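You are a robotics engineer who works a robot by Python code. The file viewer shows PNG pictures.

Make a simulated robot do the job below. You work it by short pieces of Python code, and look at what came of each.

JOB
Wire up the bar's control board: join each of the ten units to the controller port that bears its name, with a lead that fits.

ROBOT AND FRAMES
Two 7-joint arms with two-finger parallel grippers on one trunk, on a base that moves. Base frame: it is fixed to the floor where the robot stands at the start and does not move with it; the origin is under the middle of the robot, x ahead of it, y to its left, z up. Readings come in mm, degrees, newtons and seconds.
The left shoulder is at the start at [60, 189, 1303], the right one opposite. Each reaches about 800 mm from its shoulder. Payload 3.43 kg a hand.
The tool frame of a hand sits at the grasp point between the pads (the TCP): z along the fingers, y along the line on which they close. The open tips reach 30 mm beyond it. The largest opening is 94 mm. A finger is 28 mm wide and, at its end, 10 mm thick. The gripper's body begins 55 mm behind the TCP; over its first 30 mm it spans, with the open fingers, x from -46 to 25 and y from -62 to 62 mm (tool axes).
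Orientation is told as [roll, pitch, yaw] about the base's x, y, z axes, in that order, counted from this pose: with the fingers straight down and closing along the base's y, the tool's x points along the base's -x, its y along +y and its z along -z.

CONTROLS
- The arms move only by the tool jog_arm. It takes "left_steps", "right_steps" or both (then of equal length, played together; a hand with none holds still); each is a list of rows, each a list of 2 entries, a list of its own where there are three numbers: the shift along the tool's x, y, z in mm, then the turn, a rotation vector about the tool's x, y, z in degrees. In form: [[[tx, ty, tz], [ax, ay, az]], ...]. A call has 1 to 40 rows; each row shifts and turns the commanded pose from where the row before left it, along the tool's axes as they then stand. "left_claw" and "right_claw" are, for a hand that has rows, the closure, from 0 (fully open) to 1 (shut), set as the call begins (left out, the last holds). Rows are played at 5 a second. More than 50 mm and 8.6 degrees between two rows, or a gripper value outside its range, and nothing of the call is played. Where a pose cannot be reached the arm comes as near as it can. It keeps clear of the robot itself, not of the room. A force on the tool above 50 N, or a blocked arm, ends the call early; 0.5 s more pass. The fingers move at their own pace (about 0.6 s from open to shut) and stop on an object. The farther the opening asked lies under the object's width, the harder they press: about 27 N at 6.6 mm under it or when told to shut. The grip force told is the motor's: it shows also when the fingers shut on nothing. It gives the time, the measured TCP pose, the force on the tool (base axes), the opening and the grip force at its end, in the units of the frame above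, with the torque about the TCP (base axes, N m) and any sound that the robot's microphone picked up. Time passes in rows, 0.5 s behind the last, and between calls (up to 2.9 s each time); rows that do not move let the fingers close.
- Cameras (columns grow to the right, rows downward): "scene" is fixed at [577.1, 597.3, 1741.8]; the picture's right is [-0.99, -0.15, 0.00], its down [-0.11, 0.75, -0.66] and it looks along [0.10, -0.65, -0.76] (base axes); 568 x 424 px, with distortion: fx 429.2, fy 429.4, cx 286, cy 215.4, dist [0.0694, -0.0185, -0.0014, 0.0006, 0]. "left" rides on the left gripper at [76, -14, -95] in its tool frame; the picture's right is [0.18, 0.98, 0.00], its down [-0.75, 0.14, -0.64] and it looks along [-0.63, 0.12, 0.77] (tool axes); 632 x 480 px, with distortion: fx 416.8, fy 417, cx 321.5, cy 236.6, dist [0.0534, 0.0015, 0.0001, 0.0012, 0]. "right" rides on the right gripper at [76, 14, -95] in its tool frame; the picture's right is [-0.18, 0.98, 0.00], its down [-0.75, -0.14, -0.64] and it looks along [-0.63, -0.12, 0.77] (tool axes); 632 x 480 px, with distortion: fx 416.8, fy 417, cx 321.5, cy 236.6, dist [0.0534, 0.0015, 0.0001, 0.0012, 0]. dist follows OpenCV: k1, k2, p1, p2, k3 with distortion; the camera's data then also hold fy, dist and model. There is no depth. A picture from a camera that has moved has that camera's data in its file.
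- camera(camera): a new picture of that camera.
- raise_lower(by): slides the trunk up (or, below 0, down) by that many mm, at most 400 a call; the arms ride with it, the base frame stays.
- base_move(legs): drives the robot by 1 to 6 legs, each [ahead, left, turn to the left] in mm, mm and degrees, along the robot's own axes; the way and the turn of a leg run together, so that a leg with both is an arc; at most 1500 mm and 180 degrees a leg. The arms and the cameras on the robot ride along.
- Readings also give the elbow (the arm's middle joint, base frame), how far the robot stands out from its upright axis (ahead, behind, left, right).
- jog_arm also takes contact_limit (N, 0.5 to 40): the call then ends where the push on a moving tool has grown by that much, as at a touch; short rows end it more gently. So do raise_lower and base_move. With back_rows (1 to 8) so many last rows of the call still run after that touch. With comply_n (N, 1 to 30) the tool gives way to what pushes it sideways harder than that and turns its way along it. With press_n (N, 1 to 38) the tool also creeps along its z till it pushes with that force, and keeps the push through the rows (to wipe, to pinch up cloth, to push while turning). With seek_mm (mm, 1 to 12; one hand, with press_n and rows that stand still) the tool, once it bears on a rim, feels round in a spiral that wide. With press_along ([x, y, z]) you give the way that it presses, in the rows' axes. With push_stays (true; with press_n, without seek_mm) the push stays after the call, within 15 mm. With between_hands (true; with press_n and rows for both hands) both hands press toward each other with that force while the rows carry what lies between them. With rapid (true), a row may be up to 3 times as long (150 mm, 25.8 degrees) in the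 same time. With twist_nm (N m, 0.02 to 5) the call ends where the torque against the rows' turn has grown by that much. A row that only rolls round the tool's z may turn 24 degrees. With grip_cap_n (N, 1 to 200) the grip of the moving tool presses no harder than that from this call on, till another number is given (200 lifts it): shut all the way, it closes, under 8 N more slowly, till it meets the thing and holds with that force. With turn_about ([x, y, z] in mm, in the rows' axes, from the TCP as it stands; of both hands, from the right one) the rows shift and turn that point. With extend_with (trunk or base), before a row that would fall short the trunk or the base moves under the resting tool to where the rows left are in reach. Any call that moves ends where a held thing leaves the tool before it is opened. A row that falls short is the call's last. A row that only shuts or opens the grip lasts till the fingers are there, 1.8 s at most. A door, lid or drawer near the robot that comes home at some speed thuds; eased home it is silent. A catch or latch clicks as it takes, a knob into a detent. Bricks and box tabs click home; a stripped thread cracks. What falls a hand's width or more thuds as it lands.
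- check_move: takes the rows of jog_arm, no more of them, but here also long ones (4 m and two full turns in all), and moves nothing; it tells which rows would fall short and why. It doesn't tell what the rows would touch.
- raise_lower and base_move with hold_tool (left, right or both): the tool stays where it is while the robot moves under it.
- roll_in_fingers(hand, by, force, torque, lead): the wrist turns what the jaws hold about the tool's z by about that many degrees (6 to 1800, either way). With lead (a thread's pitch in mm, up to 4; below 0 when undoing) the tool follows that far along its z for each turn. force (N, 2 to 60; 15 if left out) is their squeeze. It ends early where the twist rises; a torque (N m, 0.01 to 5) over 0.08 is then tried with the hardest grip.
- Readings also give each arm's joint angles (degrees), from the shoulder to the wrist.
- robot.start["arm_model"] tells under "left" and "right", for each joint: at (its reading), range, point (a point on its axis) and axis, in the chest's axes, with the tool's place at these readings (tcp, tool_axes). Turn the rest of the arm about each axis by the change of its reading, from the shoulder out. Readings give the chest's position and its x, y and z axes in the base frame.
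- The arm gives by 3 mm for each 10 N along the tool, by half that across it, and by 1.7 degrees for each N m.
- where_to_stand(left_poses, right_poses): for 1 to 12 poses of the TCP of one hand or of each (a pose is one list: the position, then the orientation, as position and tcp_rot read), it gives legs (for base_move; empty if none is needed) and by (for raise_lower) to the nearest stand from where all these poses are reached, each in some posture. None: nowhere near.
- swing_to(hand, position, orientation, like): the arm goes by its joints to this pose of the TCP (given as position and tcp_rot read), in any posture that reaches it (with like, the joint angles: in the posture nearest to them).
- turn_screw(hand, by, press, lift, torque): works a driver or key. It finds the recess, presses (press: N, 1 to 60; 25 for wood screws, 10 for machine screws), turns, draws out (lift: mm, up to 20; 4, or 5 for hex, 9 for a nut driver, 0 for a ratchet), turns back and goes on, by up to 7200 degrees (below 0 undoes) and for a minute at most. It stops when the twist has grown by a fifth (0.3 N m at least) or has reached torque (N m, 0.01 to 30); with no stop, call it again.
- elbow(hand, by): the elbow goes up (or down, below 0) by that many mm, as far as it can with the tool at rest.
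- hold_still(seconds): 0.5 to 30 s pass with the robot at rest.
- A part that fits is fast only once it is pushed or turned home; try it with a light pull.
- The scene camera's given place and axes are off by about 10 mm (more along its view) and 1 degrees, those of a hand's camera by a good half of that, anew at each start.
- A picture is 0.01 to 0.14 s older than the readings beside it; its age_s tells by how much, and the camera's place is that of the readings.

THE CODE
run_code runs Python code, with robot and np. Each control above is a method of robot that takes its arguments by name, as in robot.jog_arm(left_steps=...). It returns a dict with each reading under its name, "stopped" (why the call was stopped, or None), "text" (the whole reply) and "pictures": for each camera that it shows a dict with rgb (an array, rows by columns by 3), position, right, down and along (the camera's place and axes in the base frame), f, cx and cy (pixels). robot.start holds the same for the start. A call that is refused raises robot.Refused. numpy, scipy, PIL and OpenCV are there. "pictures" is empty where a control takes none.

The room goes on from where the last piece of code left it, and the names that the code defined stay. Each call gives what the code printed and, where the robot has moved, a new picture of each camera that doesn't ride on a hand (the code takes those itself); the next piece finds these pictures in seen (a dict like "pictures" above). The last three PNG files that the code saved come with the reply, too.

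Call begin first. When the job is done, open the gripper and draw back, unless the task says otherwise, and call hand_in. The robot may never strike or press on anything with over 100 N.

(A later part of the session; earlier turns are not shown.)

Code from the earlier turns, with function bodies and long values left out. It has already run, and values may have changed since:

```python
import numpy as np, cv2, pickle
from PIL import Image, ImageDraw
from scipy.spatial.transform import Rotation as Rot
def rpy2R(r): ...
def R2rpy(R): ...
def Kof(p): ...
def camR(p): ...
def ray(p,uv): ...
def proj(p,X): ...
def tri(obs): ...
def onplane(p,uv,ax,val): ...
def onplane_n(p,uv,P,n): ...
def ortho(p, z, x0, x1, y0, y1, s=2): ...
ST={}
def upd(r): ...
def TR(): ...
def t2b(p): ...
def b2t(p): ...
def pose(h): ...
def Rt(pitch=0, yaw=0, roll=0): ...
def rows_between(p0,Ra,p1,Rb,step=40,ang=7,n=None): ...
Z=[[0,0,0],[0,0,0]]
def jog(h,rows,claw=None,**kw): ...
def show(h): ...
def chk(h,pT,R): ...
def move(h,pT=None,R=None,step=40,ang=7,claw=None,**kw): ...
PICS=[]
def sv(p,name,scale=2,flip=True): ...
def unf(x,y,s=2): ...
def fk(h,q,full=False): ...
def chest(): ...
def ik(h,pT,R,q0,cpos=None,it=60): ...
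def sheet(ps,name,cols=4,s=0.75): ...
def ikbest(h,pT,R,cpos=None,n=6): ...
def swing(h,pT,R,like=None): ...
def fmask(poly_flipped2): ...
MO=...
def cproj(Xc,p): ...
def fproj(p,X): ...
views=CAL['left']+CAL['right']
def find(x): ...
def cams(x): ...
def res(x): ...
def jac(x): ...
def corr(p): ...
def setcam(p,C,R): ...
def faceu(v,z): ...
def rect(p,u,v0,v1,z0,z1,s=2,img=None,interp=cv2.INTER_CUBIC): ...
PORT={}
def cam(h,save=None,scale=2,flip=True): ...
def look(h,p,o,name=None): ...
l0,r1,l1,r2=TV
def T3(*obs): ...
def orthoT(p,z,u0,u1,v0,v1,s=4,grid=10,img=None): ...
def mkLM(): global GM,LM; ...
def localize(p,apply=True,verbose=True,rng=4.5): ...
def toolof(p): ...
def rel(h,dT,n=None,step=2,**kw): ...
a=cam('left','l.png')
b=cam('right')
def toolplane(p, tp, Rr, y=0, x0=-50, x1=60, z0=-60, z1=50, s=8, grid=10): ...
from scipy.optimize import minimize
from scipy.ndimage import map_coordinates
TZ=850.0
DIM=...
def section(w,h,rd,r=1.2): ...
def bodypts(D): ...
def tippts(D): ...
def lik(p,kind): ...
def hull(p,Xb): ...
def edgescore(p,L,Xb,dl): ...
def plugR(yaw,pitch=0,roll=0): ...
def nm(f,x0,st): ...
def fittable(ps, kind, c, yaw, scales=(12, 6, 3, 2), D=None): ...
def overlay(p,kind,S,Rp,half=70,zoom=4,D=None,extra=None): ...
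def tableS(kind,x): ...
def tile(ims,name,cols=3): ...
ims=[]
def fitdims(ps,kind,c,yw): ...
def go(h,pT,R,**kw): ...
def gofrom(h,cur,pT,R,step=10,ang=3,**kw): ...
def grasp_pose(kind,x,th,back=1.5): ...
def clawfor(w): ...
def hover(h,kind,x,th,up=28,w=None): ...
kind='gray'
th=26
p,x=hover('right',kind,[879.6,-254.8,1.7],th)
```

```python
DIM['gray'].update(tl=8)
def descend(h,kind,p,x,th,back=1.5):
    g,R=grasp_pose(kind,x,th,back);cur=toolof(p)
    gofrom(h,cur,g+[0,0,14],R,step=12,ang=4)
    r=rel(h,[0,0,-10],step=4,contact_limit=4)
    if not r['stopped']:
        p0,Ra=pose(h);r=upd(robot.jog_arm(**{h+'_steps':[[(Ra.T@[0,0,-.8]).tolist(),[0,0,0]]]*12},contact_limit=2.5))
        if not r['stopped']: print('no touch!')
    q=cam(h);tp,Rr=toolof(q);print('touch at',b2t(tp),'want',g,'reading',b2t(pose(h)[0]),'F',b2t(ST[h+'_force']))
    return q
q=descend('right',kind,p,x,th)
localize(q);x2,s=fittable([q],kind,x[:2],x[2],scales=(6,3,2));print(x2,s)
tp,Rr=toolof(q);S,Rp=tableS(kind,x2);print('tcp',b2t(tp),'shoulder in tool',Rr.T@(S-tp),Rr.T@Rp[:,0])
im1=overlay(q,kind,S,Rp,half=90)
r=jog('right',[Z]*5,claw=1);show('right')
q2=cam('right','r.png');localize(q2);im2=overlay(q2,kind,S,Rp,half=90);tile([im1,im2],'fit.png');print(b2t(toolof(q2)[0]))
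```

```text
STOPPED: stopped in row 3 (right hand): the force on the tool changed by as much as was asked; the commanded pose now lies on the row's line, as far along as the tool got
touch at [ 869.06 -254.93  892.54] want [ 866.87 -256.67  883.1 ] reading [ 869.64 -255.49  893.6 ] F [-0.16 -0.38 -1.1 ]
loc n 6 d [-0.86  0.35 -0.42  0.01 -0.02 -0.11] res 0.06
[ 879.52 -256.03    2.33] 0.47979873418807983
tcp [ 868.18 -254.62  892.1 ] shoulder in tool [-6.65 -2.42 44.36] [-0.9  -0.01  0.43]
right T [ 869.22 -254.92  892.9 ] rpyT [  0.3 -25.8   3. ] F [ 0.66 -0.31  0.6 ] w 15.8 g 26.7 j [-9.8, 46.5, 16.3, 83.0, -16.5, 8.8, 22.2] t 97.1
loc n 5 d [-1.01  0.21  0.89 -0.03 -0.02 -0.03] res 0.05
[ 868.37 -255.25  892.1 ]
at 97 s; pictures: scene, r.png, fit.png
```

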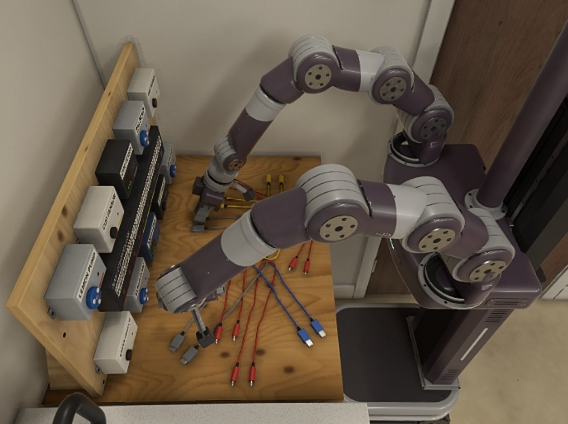

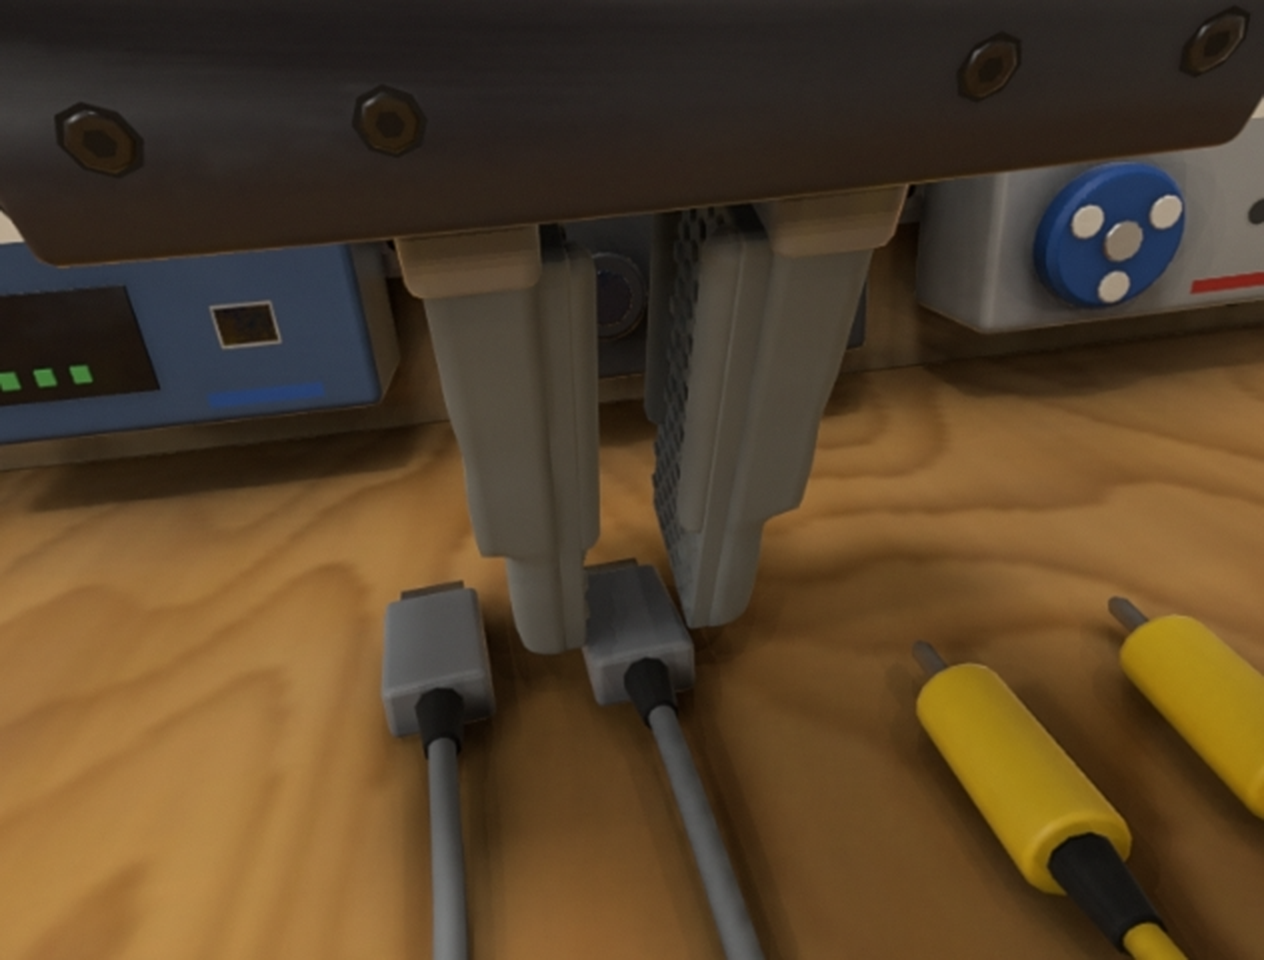

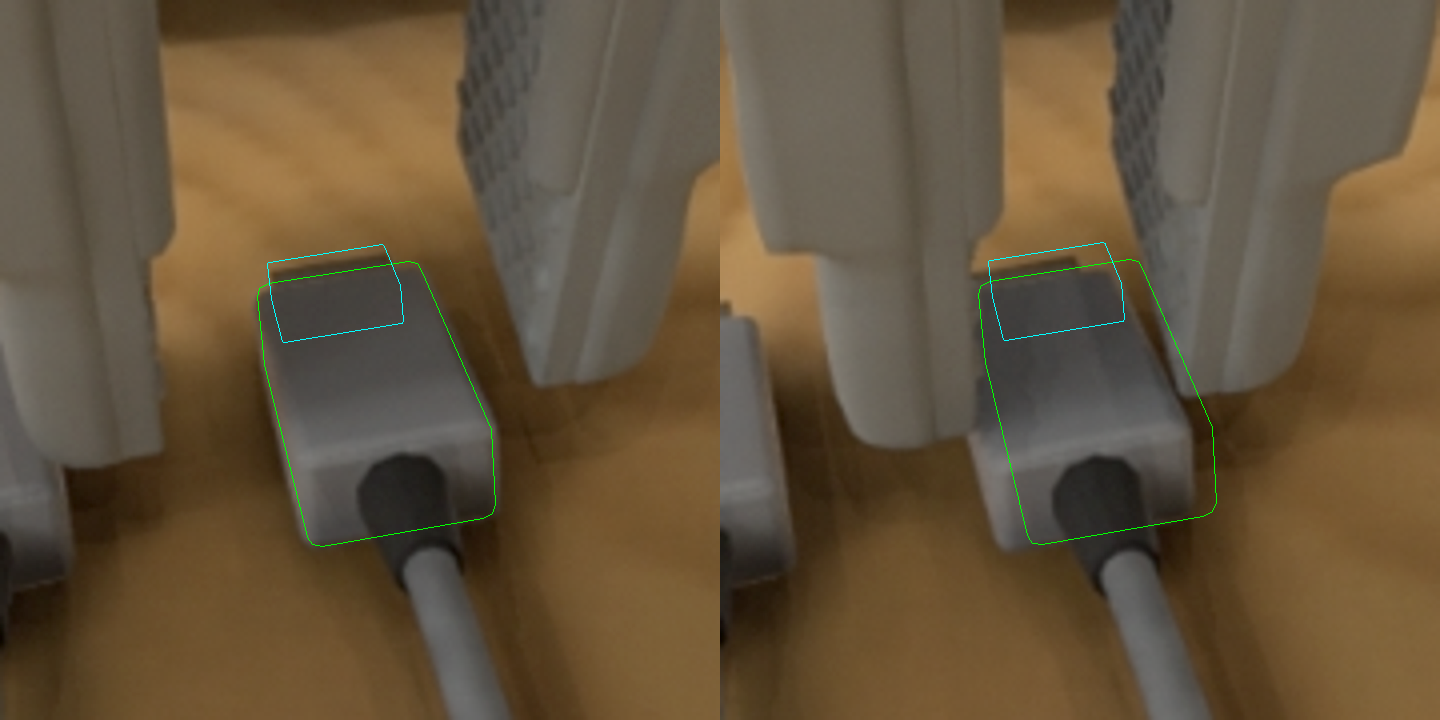

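```python
jog('right',[Z]*3,claw=clawfor(23));show('right')
r=rel('right',[-1.5,0,0],n=1)
r=rel('right',[0,0,-14],step=1,contact_limit=3);show('right')
q=cam('right');localize(q);x2,s=fittable([q],kind,x[:2],x[2],scales=(6,3,2));print(x2,s)
tp,Rr=toolof(q);S,Rp=tableS(kind,x2);print('tcp',b2t(tp),'shoulder in tool',Rr.T@(S-tp),Rr.T@Rp[:,0])
overlay(q,kind,S,Rp,half=90).save('fit.png');a=cam('left','l.png')
```

```text
right T [ 867.2 -254.9  891.6] rpyT [  0.3 -25.7   3. ] F [0.57 0.42 0.1 ] w 22.8 g 0.0 j [-9.8, 46.3, 16.4, 83.1, -16.7, 8.8, 22.4] t 98.1
STOPPED: stopped in row 12 (right hand): the force on the tool changed by as much as was asked; the commanded pose now lies on the row's line, as far along as the tool got
right T [ 868.08 -255.75  883.3 ] rpyT [  0.3 -25.7   3. ] F [ 0.   -0.61  0.9 ] w 22.8 g 0.2 j [-9.9, 47.3, 17.4, 81.9, -18.5, 8.2, 24.3] t 101.6
loc n 5 d [ 0.08 -0.61 -0.12 -0.01 -0.05 -0.05] res 0.1
[ 878.89 -254.2     1.71] 0.39712589979171753
tcp [ 867.78 -254.33  882.85] shoulder in tool [-10.61  -0.96  35.95] [-0.9  -0.03  0.43]
at 102 s; pictures: scene, fit.png, l.png
```

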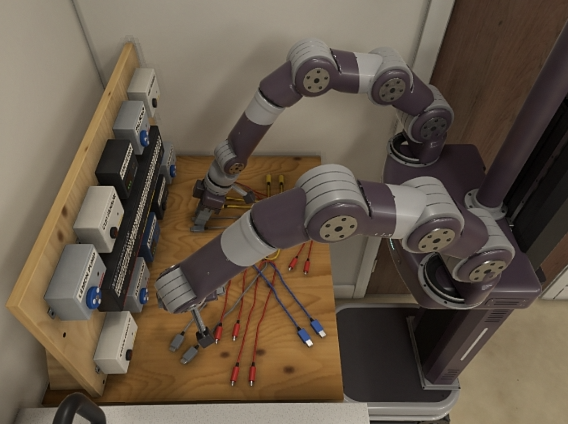

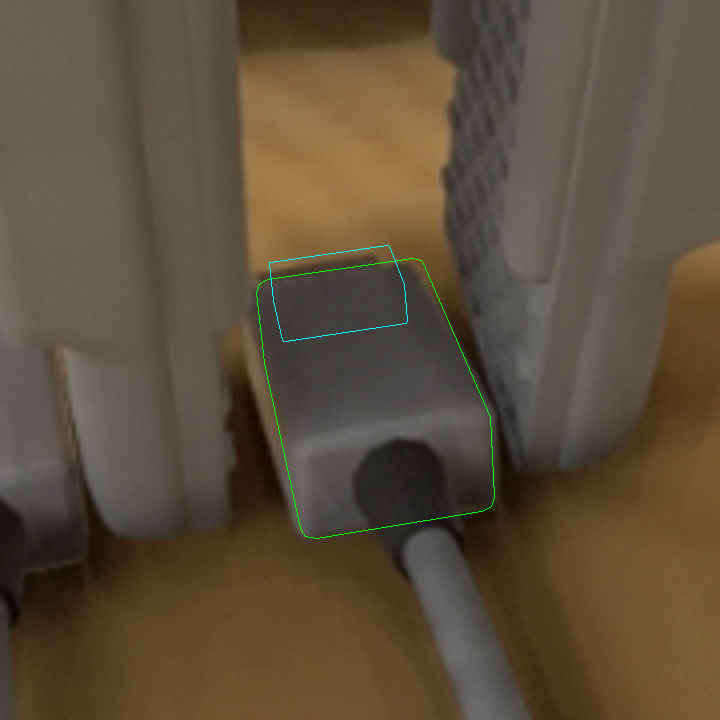

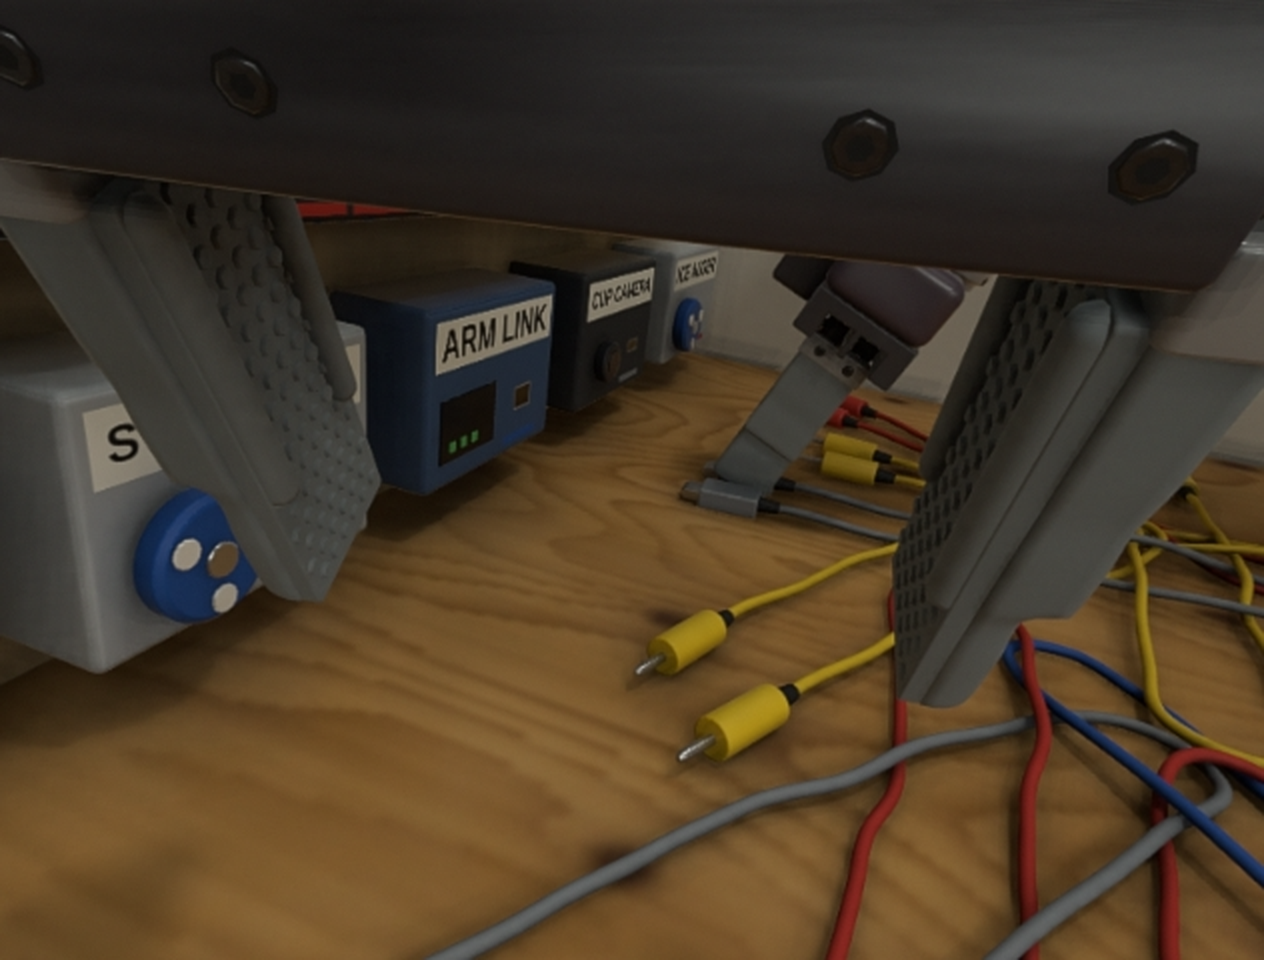

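```python
jog('right',[Z]*4,claw=1);show('right')
G0=cam('right');localize(G0)
tp,Rr=toolof(G0);St=Rr.T@(S-tp);Rpt=Rr.T@Rp
St[1]=-0.5
Rpt=Rt(25.75).T@plugR(0)
HOLD={'right':dict(kind=kind,S=St,R=Rpt)}
def toolfor(h,tipT,yaw=0,pitch=0,roll=0):
    H=HOLD[h];Rp=plugR(yaw,pitch,roll);R=Rp@H['R'].T
    S=t2b(tipT)-Rp[:,0]*DIM[H['kind']]['tl'];return b2t(S-R@H['S']),R
def held(p,h,tool=None):
    tp,Rr=tool or toolof(p);H=HOLD[h];return tp+Rr@H['S'],Rr@H['R']
rel('right',[0,0,30],step=10)
g,R=toolfor('right',PORT['u_cam']-[25,0,0]);go('right',g,R,step=15);jog('right',[Z]);show('right')
b=cam('right','r.png');localize(b);a=cam('left','l.png')
tile([overlay(G0,kind,*held(G0,'right'),half=70),overlay(b,kind,*held(b,'right'),half=70),overlay(a,kind,*held(b,'right'),half=35,zoom=8)],'fit.png')
```

```text
right T [ 868.21 -255.56  883.4 ] rpyT [  0.3 -25.6   3. ] F [ 0.38 -0.16 -0.7 ] w 15.9 g 26.8 j [-10.0, 47.3, 17.3, 81.9, -18.3, 8.3, 24.1] t 102.8
loc n 5 d [-0.05 -0.56 -0.14 -0.   -0.05 -0.04] res 0.08
right T [ 909.59 -301.81  922.7 ] rpyT [  0.2 -25.7  -0.1] F [-0.23  0.44 -1.3 ] w 15.9 g 26.7 j [-4.2, 50.2, 10.0, 76.4, -5.0, 17.4, 8.4] t 106.6
loc n 33 d [-0.61  0.27  0.44 -0.01 -0.01 -0.01] res 0.05
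at 107 s; pictures: scene, r.png, l.png, fit.png
```

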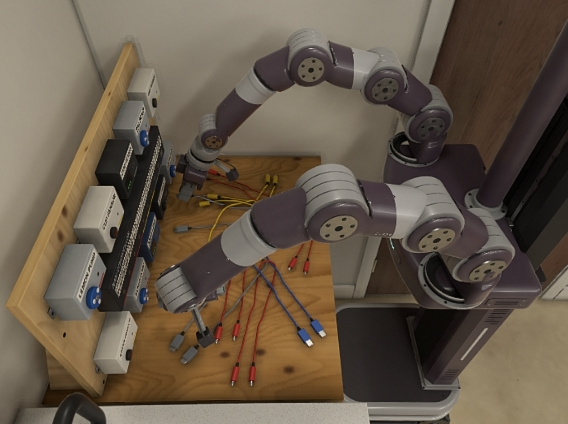

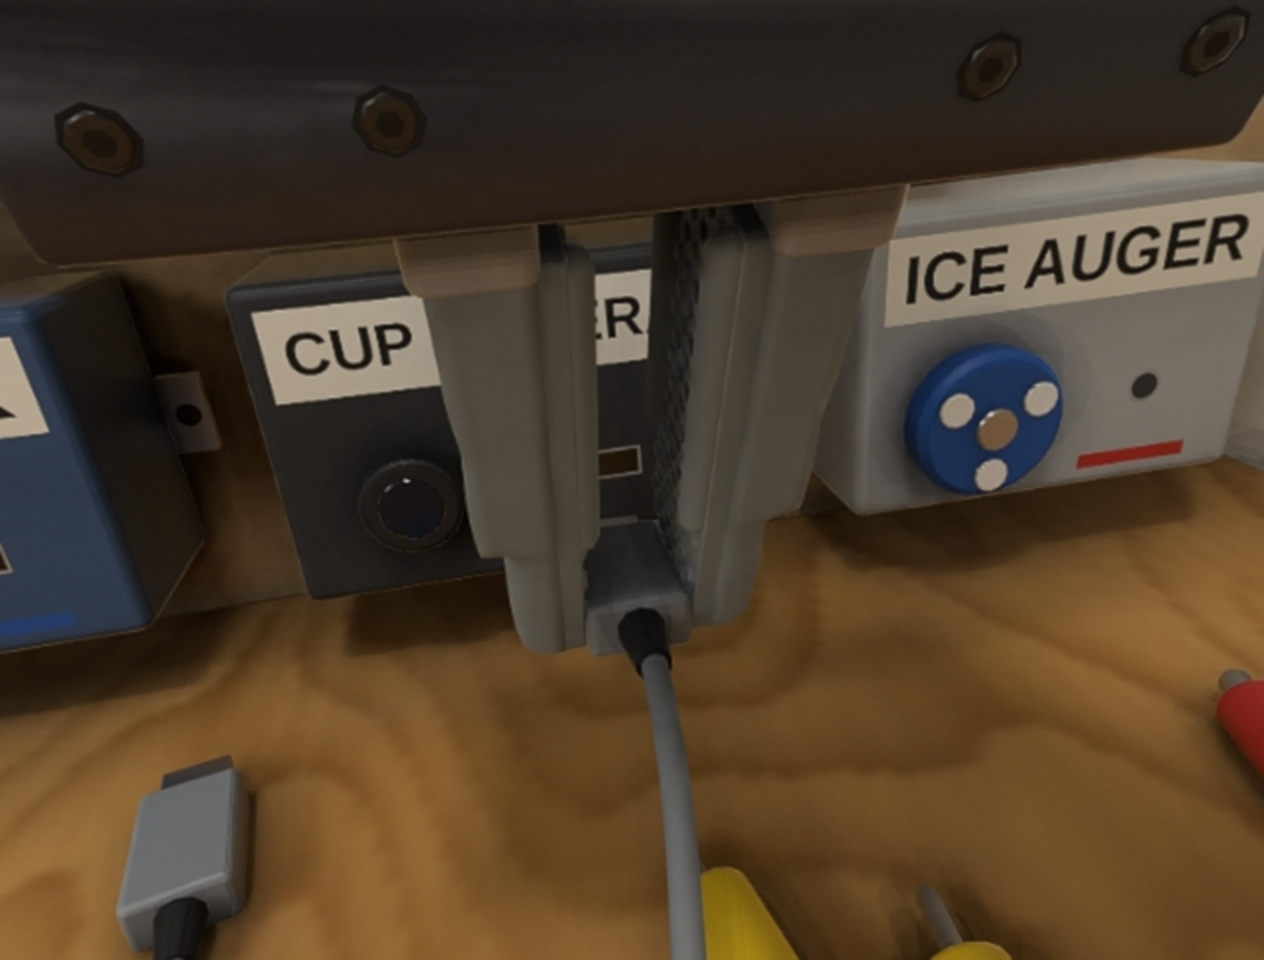

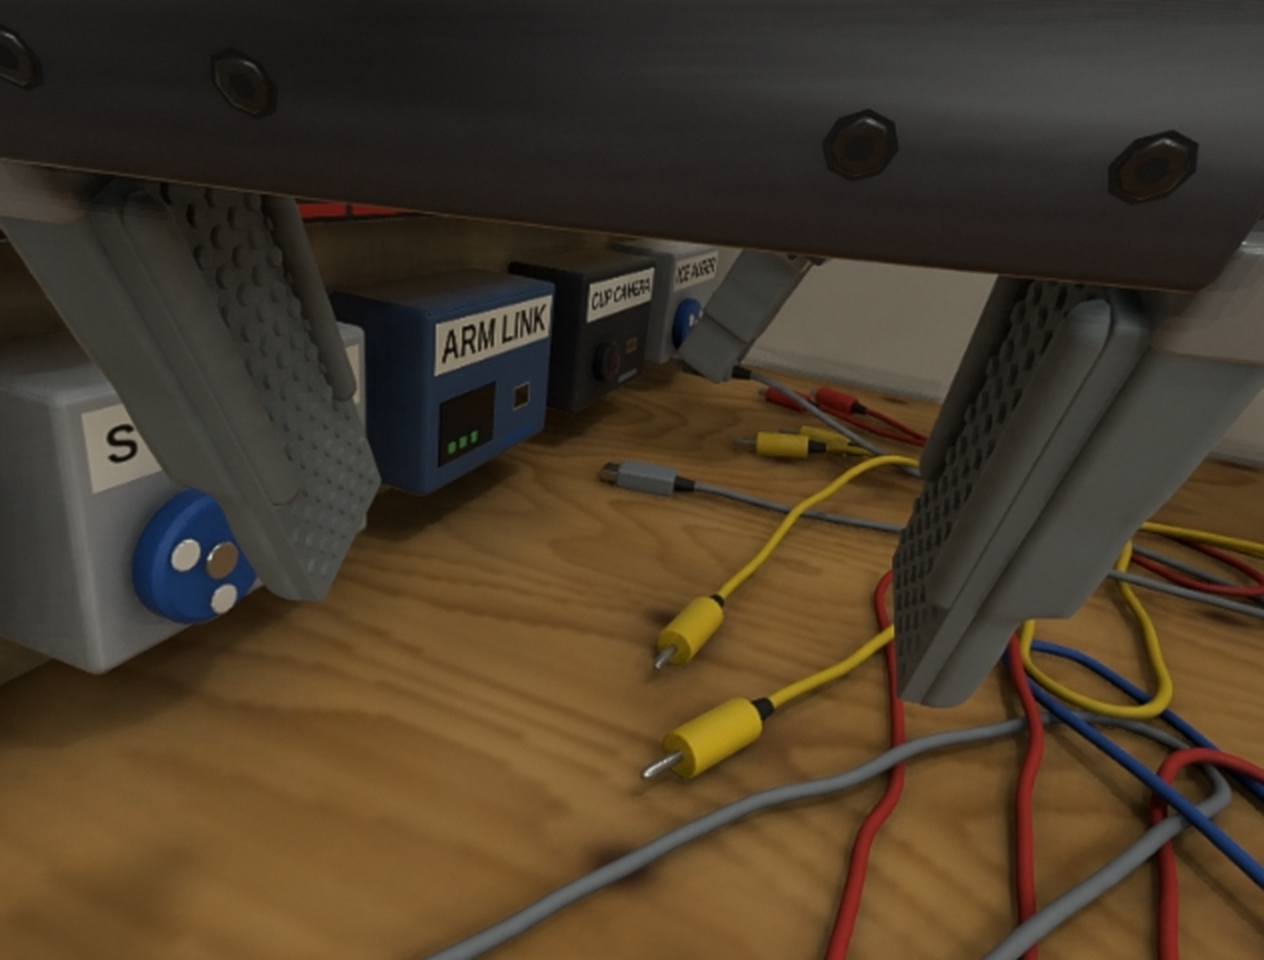

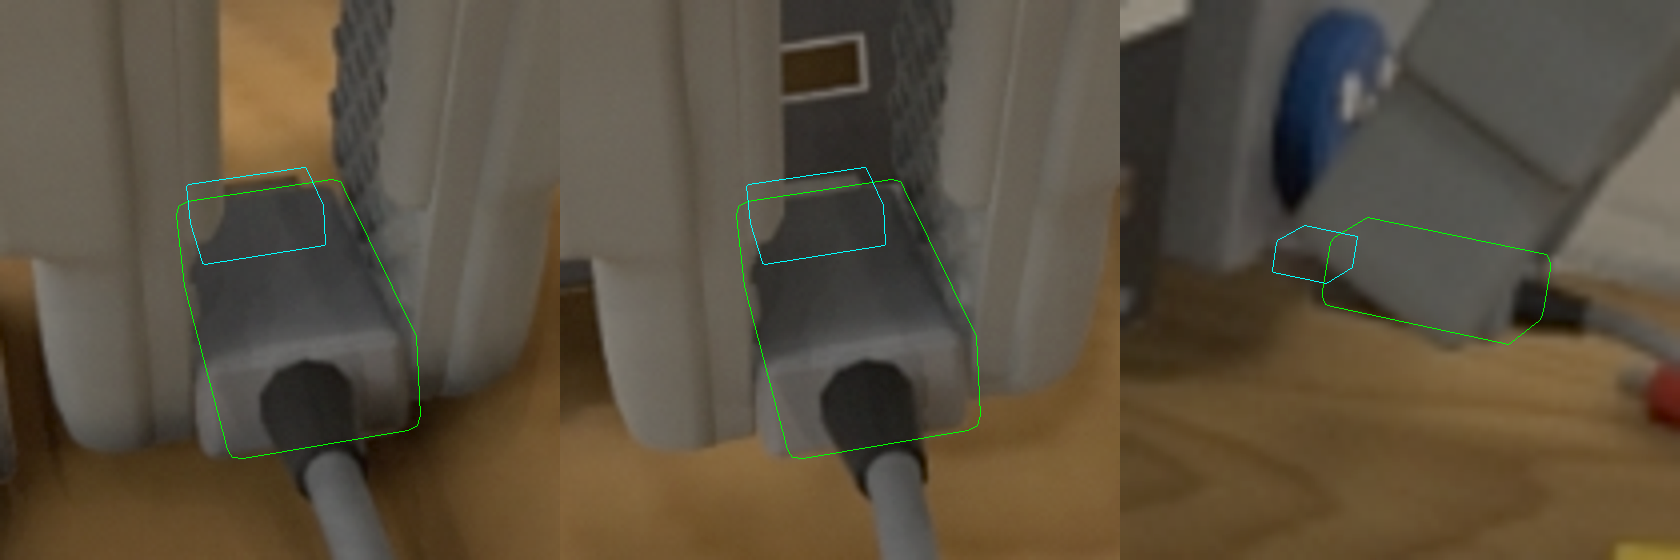

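```python
def crop(p,c,half=60,zoom=8,flip=True,gam=.7):
    # c in flipped 1x pixel coords ; ticks in flipped 1x coords
    I=Image.fromarray(p['rgb']).rotate(180) if flip else Image.fromarray(p['rgb'])
    x0,y0=int(c[0])-half,int(c[1])-half
    I=I.crop((x0,y0,x0+2*half,y0+2*half)).resize((2*half*zoom,)*2,Image.BICUBIC).point(lambda v:255*(v/255)**gam);d=ImageDraw.Draw(I)
    for t in range(0,2*half):
        if (x0+t)%10==0: d.line([((t+.5)*zoom,0),((t+.5)*zoom,8)],fill=(0,255,0));d.text(((t+.5)*zoom-8,9),str(x0+t),fill=(0,255,0))
        if (y0+t)%10==0: d.line([(0,(t+.5)*zoom),(8,(t+.5)*zoom)],fill=(0,255,0));d.text((10,(t+.5)*zoom-5),str(y0+t),fill=(0,255,0))
    return I
bt=[p_ for p_ in PICS if p_['name']=='right' and abs(b2t(p_['tcp'])[1]+150)<3 and b2t(p_['tcp'])[2]<890][0]
tile([crop(bt,(560,305),75,6),crop(b,(93,425),55,8)],'fit.png')
```

```text
at 107 s; pictures: fit.png
```

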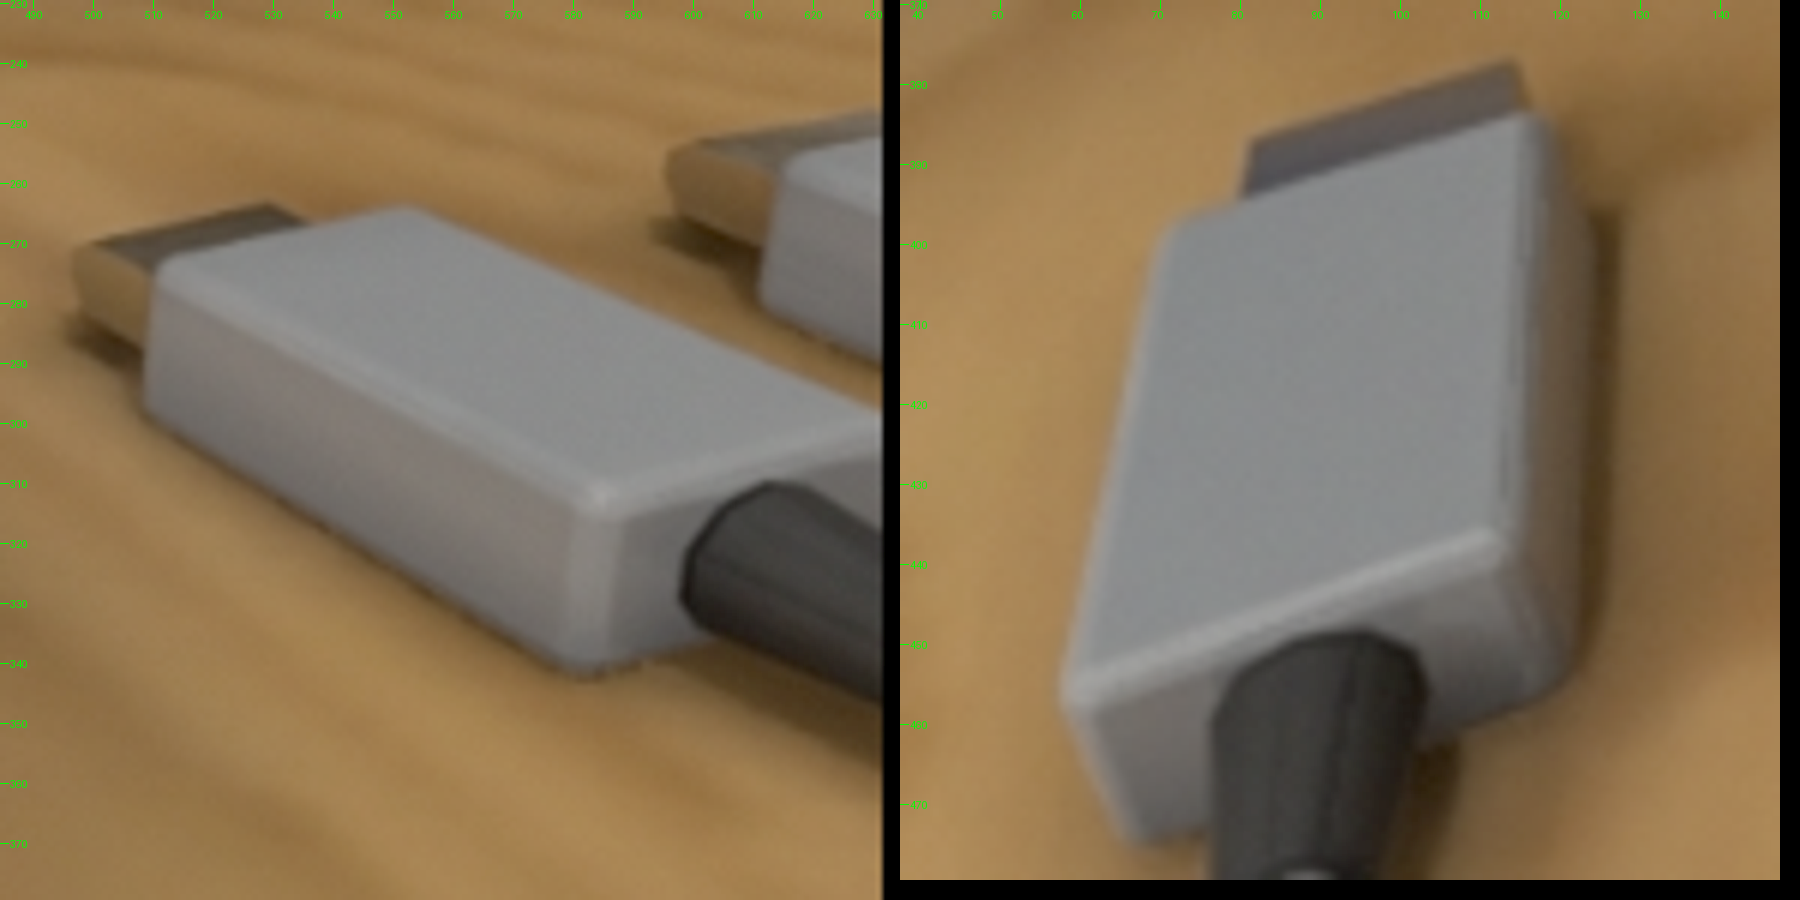

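```python
def hp(im,m):
    g=cv2.cvtColor(im,cv2.COLOR_RGB2GRAY).astype(np.float32);g=np.log(g+5)
    return (cv2.GaussianBlur(g,(0,0),1.5)-cv2.GaussianBlur(g,(0,0),8))
def tabz(pa,pb,box):
    out=[]
    for z in np.arange(846,855,.5):
        ims=[orthoT(p_,z,*box,s=2,grid=0) for p_ in(pa,pb)];ms=[orthoT(p_,z,*box,s=2,grid=0,img=MO[p_['name']])>250 for p_ in(pa,pb)]
        m=ms[0]&ms[1]
        for im in ims:
            f=im.astype(float)+1;m&=(f[...,1]/f[...,0]>.6)&(f[...,1]/f[...,0]<.78)&(f[...,2]/f[...,0]<.5)&(f[...,2]/f[...,0]>.2)
        m=cv2.erode(m.astype(np.uint8),np.ones((31,31)))>0
        if m.sum()<4000: return None
        A,B=[hp(i,m)[m] for i in ims];out.append((np.corrcoef(A,B)[0,1],z,m.sum()))
    o=np.array(out);k=o[:,0].argmax()
    if 0<k<len(o)-1: return round(o[k,1]+.25*(o[k-1,0]-o[k+1,0])/(o[k-1,0]-2*o[k,0]+o[k+1,0]),2),round(o[k,0],2),int(o[k,2])
for i in range(len(views)):
    for j in range(i):
        if np.linalg.norm(views[i]['position']-views[j]['position'])>70 and max(views[i]['position'][2],views[j]['position'][2])<1100:
            r_=tabz(views[i],views[j],(880,985,-480,170))
            if r_ and r_[1]>.85: print(i,j,r_,end='; ')
```

```text
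1 0 (np.float64(849.95), np.float64(0.96), 56063); 4 0 (np.float64(849.35), np.float64(0.97), 78698); 4 1 (np.float64(849.79), np.float64(0.94), 19135); 5 4 (np.float64(849.86), np.float64(0.97), 68029); 9 0 (np.float64(849.45), np.float64(0.96), 91765); 9 1 (np.float64(849.93), np.float64(0.96), 50934); 9 4 (np.float64(849.05), np.float64(0.95), 55450); 9 5 (np.float64(850.06), np.float64(0.95), 70127); 10 0 (np.float64(849.83), np.float64(0.97), 29746); 10 4 (np.float64(850.39), np.float64(0.97), 48150); 10 5 (np.float64(849.91), np.float64(0.97), 18036); 10 9 (np.float64(849.97), np.float64(0.96), 18204); 11 0 (np.float64(849.78), np.float64(0.97), 10527); 11 4 (np.float64(850.26), np.float64(0.97), 24407); 11 10 (np.float64(849.43), np.float64(0.97), 91905); 12 11 (np.float64(849.04), np.float64(0.95), 26365); 17 0 (np.float64(849.96), np.float64(0.97), 56561); 17 1 (np.float64(850.05), np.float64(0.96), 17371); 17 4 (np.float64(850.56), np.float64(0.96), 68079); 17 5 (np.float64(850.02), np.float64(0.97), 44785); 17 9 (np.float64(850.08), np.float64(0.95), 42249); 17 10 (np.float64(849.73), np.float64(0.96), 78198); 17 11 (np.float64(849.59), np.float64(0.96), 43014); 18 0 (np.float64(849.8), np.float64(0.96), 27120); 18 4 (np.float64(850.33), np.float64(0.94), 49978); 18 5 (np.float64(849.84), np.float64(0.96), 16844); 18 9 (np.float64(849.87), np.float64(0.94), 13918); 18 10 (np.float64(849.62), np.float64(0.96), 92363); 18 11 (np.float64(849.68), np.float64(0.95), 56965); 18 12 (np.float64(849.66), np.float64(0.93), 8468); 18 17 (np.float64(850.01), np.float64(0.95), 83175); 19 0 (np.float64(849.75), np.float64(0.97), 19516); 19 4 (np.float64(850.18), np.float64(0.97), 37760); 19 5 (np.float64(849.99), np.float64(0.97), 9285); 19 9 (np.float64(849.92), np.float64(0.97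), 9471); 19 12 (np.float64(849.39), np.float64(0.96), 16379); 19 17 (np.float64(849.66), np.float64(0.97), 60694); 19 18 (np.float64(849.81), np.float64(0.97), 67115); 20 0 (np.float64(849.79), np.float64(0.97), 19183); 20 4 (np.float64(850.44), np.float64(0.96), 34018); 20 5 (np.float64(849.84), np.float64(0.98), 9275); 20 9 (np.float64(849.99), np.float64(0.98), 10592); 20 10 (np.float64(849.8), np.float64(0.97), 97367); 20 17 (np.float64(849.67), np.float64(0.96), 57871); 20 18 (np.float64(849.83), np.float64(0.95), 70906); 20 19 (np.float64(849.4), np.float64(0.97), 78244); 21 0 (np.float64(849.87), np.float64(0.96), 32001); 21 1 (np.float64(849.93), np.float64(0.98), 7966); 21 4 (np.float64(850.33), np.float64(0.95), 45635); 21 5 (np.float64(849.94), np.float64(0.95), 21489); 21 9 (np.float64(850.26), np.float64(0.95), 22252); 21 10 (np.float64(849.65), np.float64(0.97), 66930); 21 11 (np.float64(849.65), np.float64(0.96), 44790); 21 17 (np.float64(849.79), np.float64(0.95), 67614); 21 19 (np.float64(849.63), np.float64(0.96), 54079); 21 20 (np.float64(849.86), np.float64(0.96), 58438); 22 4 (np.float64(850.33), np.float64(0.97), 14245); 22 10 (np.float64(849.11), np.float64(0.95), 90771); 22 12 (np.float64(849.17), np.float64(0.94), 25650); 22 17 (np.float64(849.64), np.float64(0.95), 40561); 22 18 (np.float64(849.71), np.float64(0.94), 58206); 22 19 (np.float64(848.98), np.float64(0.96), 67927); 22 20 (np.float64(849.58), np.float64(0.95), 74249); 22 21 (np.float64(849.73), np.float64(0.96), 37237);
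at 107 s; pictures: none, as the robot has not moved
```

```python
TZ=849.8;YOFF={'right':0.8,'left':0.0}
HOLD['right']['S'][1]=0.8;DIM['gray'].update(tl=9)
def tipof(p,h):
    S,Rp=held(p,h);return b2t(S+Rp[:,0]*DIM[HOLD[h]['kind']]['tl']),Rot.from_matrix(TR().T@Rp).as_euler('ZYX',degrees=True)*[1,-1,1]
def align(h,port,gap=3,tol=.3,n=4,roll=0,dv=0,dz=0,pitch=0,yaw=0):
    tgt=PORT[port]+[-gap,dv,dz]
    for i in range(n):
        p=cam(h);ok=localize(p,verbose=False)
        t,o=tipof(p,h);e=t-tgt;print(' tip err',e,'ypr',o,'n',p.get('loc'))
        if ok is None: raise RuntimeError('no localisation')
        if max(abs(e[1]),abs(e[2]))<tol and abs(e[0])<1.5 and np.abs(o-[yaw,pitch,roll]).max()<.6: break
        if i==n-1: break
        g,R=toolfor(h,tgt,yaw,pitch,roll)
        r=jog(h,rows_between(*toolof(p),t2b(g),R,6,2)+[Z],contact_limit=5 if np.linalg.norm(e)>3 else None) if np.linalg.norm(e)>3 else jog(h,rows_between(*toolof(p),t2b(g),R,6,2)+[Z,Z])
    return p
p=align('right','u_cam',gap=4);show('right')
sv(p,'r.png');overlay(p,kind,*held(p,'right'),half=50,zoom=8,extra=t2b(PORT['u_cam'])).save('fit.png')
```

```text
tip err [-22.83   5.45  -1.36] ypr [0.04 0.15 0.2 ] n 33
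 tip err [ 0.55 -0.82 -1.18] ypr [-0.   -0.13 -0.27] n 28
 tip err [ 0.53 -0.22  0.73] ypr [0.01 0.41 0.19] n 28
 tip err [-0.41  0.34 -0.67] ypr [ 0.04 -0.19  0.18] n 28
right T [ 931.66 -306.92  923.9 ] rpyT [  0.2 -25.5  -0.2] F [ 0.41  0.04 -0.7 ] w 15.9 g 26.9 j [-3.5, 55.1, 7.3, 69.6, -3.2, 22.5, 5.9] t 111.0
at 111 s; pictures: scene, r.png, fit.png
```

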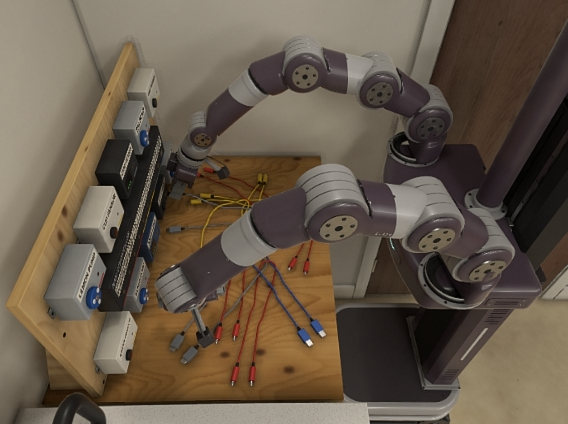

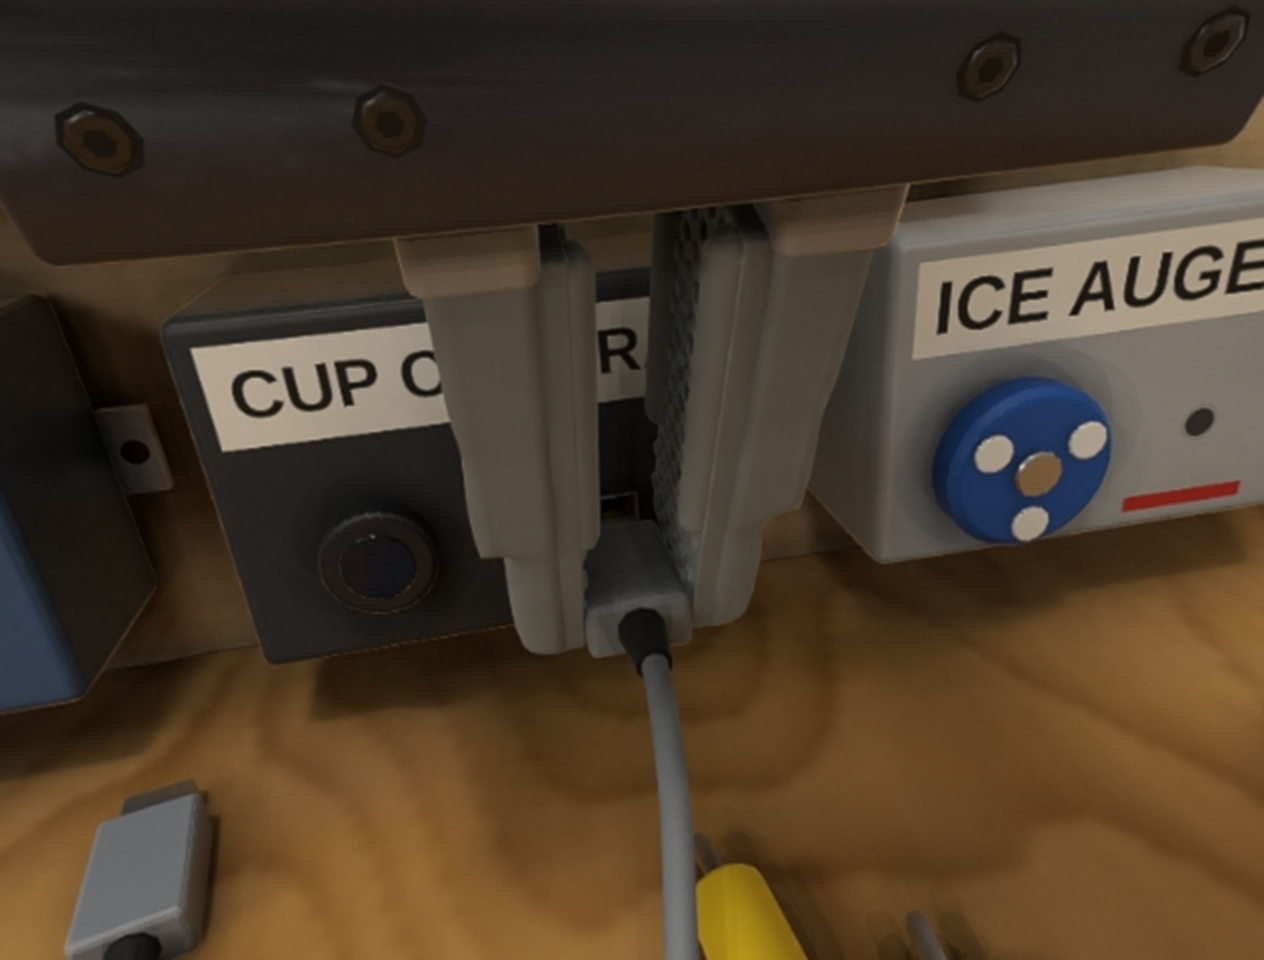

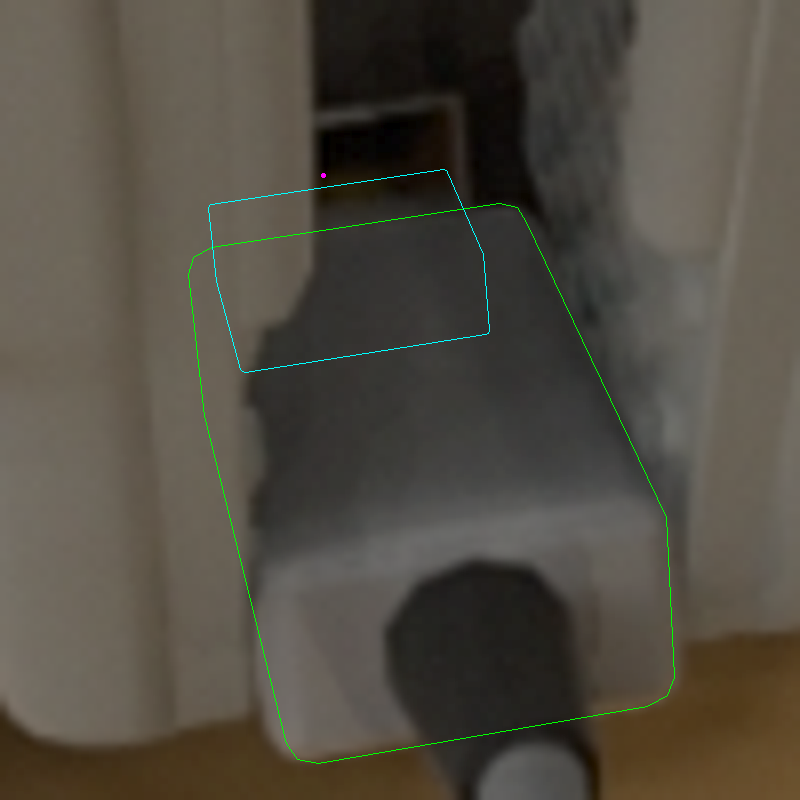

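```python
def status(h,port):
    p=cam(h);localize(p,verbose=False);t,o=tipof(p,h);print(' tip-port',t-PORT[port],'ypr',o,'n',p.get('loc'),'F',b2t(ST[h+'_force']),'w',ST[h+'_width']);return p
rel('right',[0,-.2,.45],n=1);p=status('right','u_cam')
r=rel('right',[13,0,0],step=.8,contact_limit=6);p=status('right','u_cam');print([l for l in r['text'].split('\n') if 'sound' in l or 'click' in l or 'hear' in l])
overlay(p,kind,*held(p,'right'),half=50,zoom=8,extra=t2b(PORT['u_cam'])).save('fit.png')
```

```text
tip-port [-4.34 -0.09 -0.03] ypr [ 0.07 -0.22  0.19] n 28 F [-0.43 -0.13 -0.7 ] w 15.9
STOPPED: stopped in row 14 (right hand): the force on the tool changed by as much as was asked; the commanded pose now lies on the row's line, as far along as the tool got
 tip-port [ 3.08 -0.31  0.12] ypr [ 0.05 -0.39  0.14] n 26 F [-1.86 -0.21 -0.9 ] w 15.9
[]
at 115 s; pictures: scene, fit.png
```

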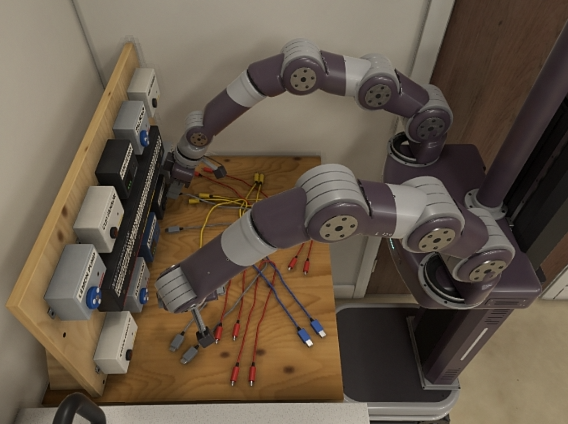

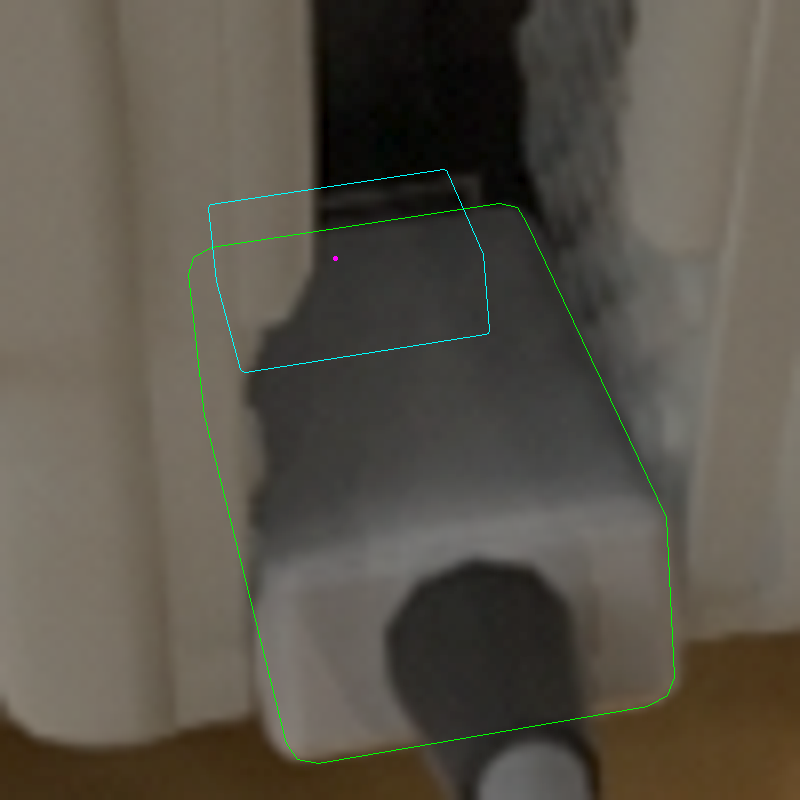

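```python
def press(h,N,rows=8,seek=None,**kw):
    ax=(HOLD[h]['R'][:,0]).tolist()
    if seek: kw['seek_mm']=seek
    r=upd(robot.jog_arm(**{h+'_steps':[Z]*rows},press_n=N,press_along=ax,**kw))
    tx=[l for l in r['text'].split('\n') if not any(l.startswith(k) for k in('t:','left_','right_','trunk','robot x','stands','chest','right joints','left joints'))]
    print(' press',N,tx);return r
r=press('right',14);p=status('right','u_cam');print({k:v for k,v in r.items() if k not in('text','pictures') and not k.startswith(('left_','chest'))})
overlay(p,kind,*held(p,'right'),half=50,zoom=8,extra=t2b(PORT['u_cam'])).save('fit.png')
```

```text
press 14 []
 tip-port [ 5.31 -0.24  0.07] ypr [ 0.16 -1.01  0.14] n 25 F [-13.89  -0.13   1.5 ] w 15.8
{'stopped': None, 't': 116.9, 'right_position': [979.6, -157.0, 925.0], 'right_tcp_rot': [0.1, -24.8, 9.1], 'right_force': [-13.7, -2.3, 1.5], 'right_mean force': [-9.74, -1.3, 0.79], 'right_torque': [-0.02, 0.3, 0.01], 'right_width': 15.8, 'right_grasp_force': 26.5, 'right_joint angles': [-3.3, 58.5, 5.4, 64.8, -2.3, 26.7, 4.7], 'right_elbow': [663.8, -220.8, 1253.5], "right joints allow a turn about the tool's z of": [160.0, -180.0], 'trunk travel left (down, up)': [-704.0, 286.0], 'robot x, y, heading': [292.2, -105.8, 8.6], 'stands out': [697.0, 241.0, 343.0, 257.0]}
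at 117 s; pictures: scene, fit.png
```

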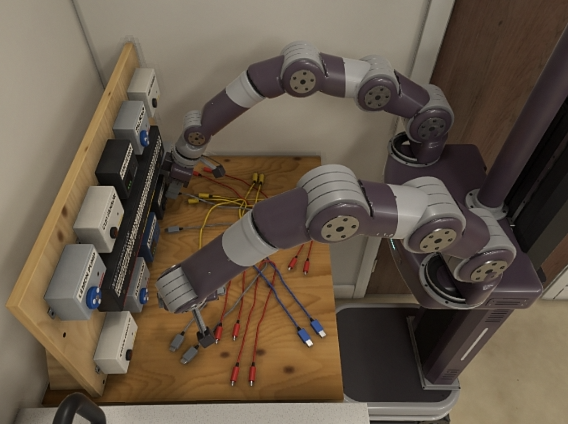

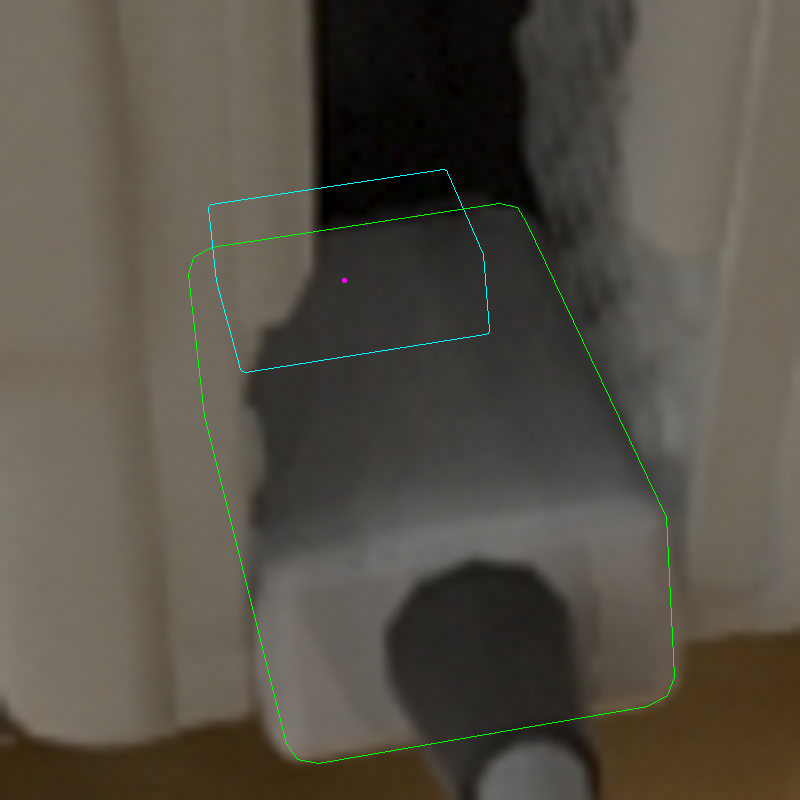

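```python
r=press('right',24,12);p=status('right','u_cam');print(r['right_torque'])
a=cam('left');tile([overlay(p,kind,*held(p,'right'),half=50,zoom=8,extra=t2b(PORT['u_cam'])),crop(a,(330,165),40,10)],'fit.png')
```

```text
press 24 []
 tip-port [ 7.51 -0.26 -0.04] ypr [-0.25 -1.46  0.11] n 22 F [-24.33   1.73   2.4 ] w 15.8
[0.02, 0.4, -0.05]
at 122 s; pictures: scene, fit.png
```

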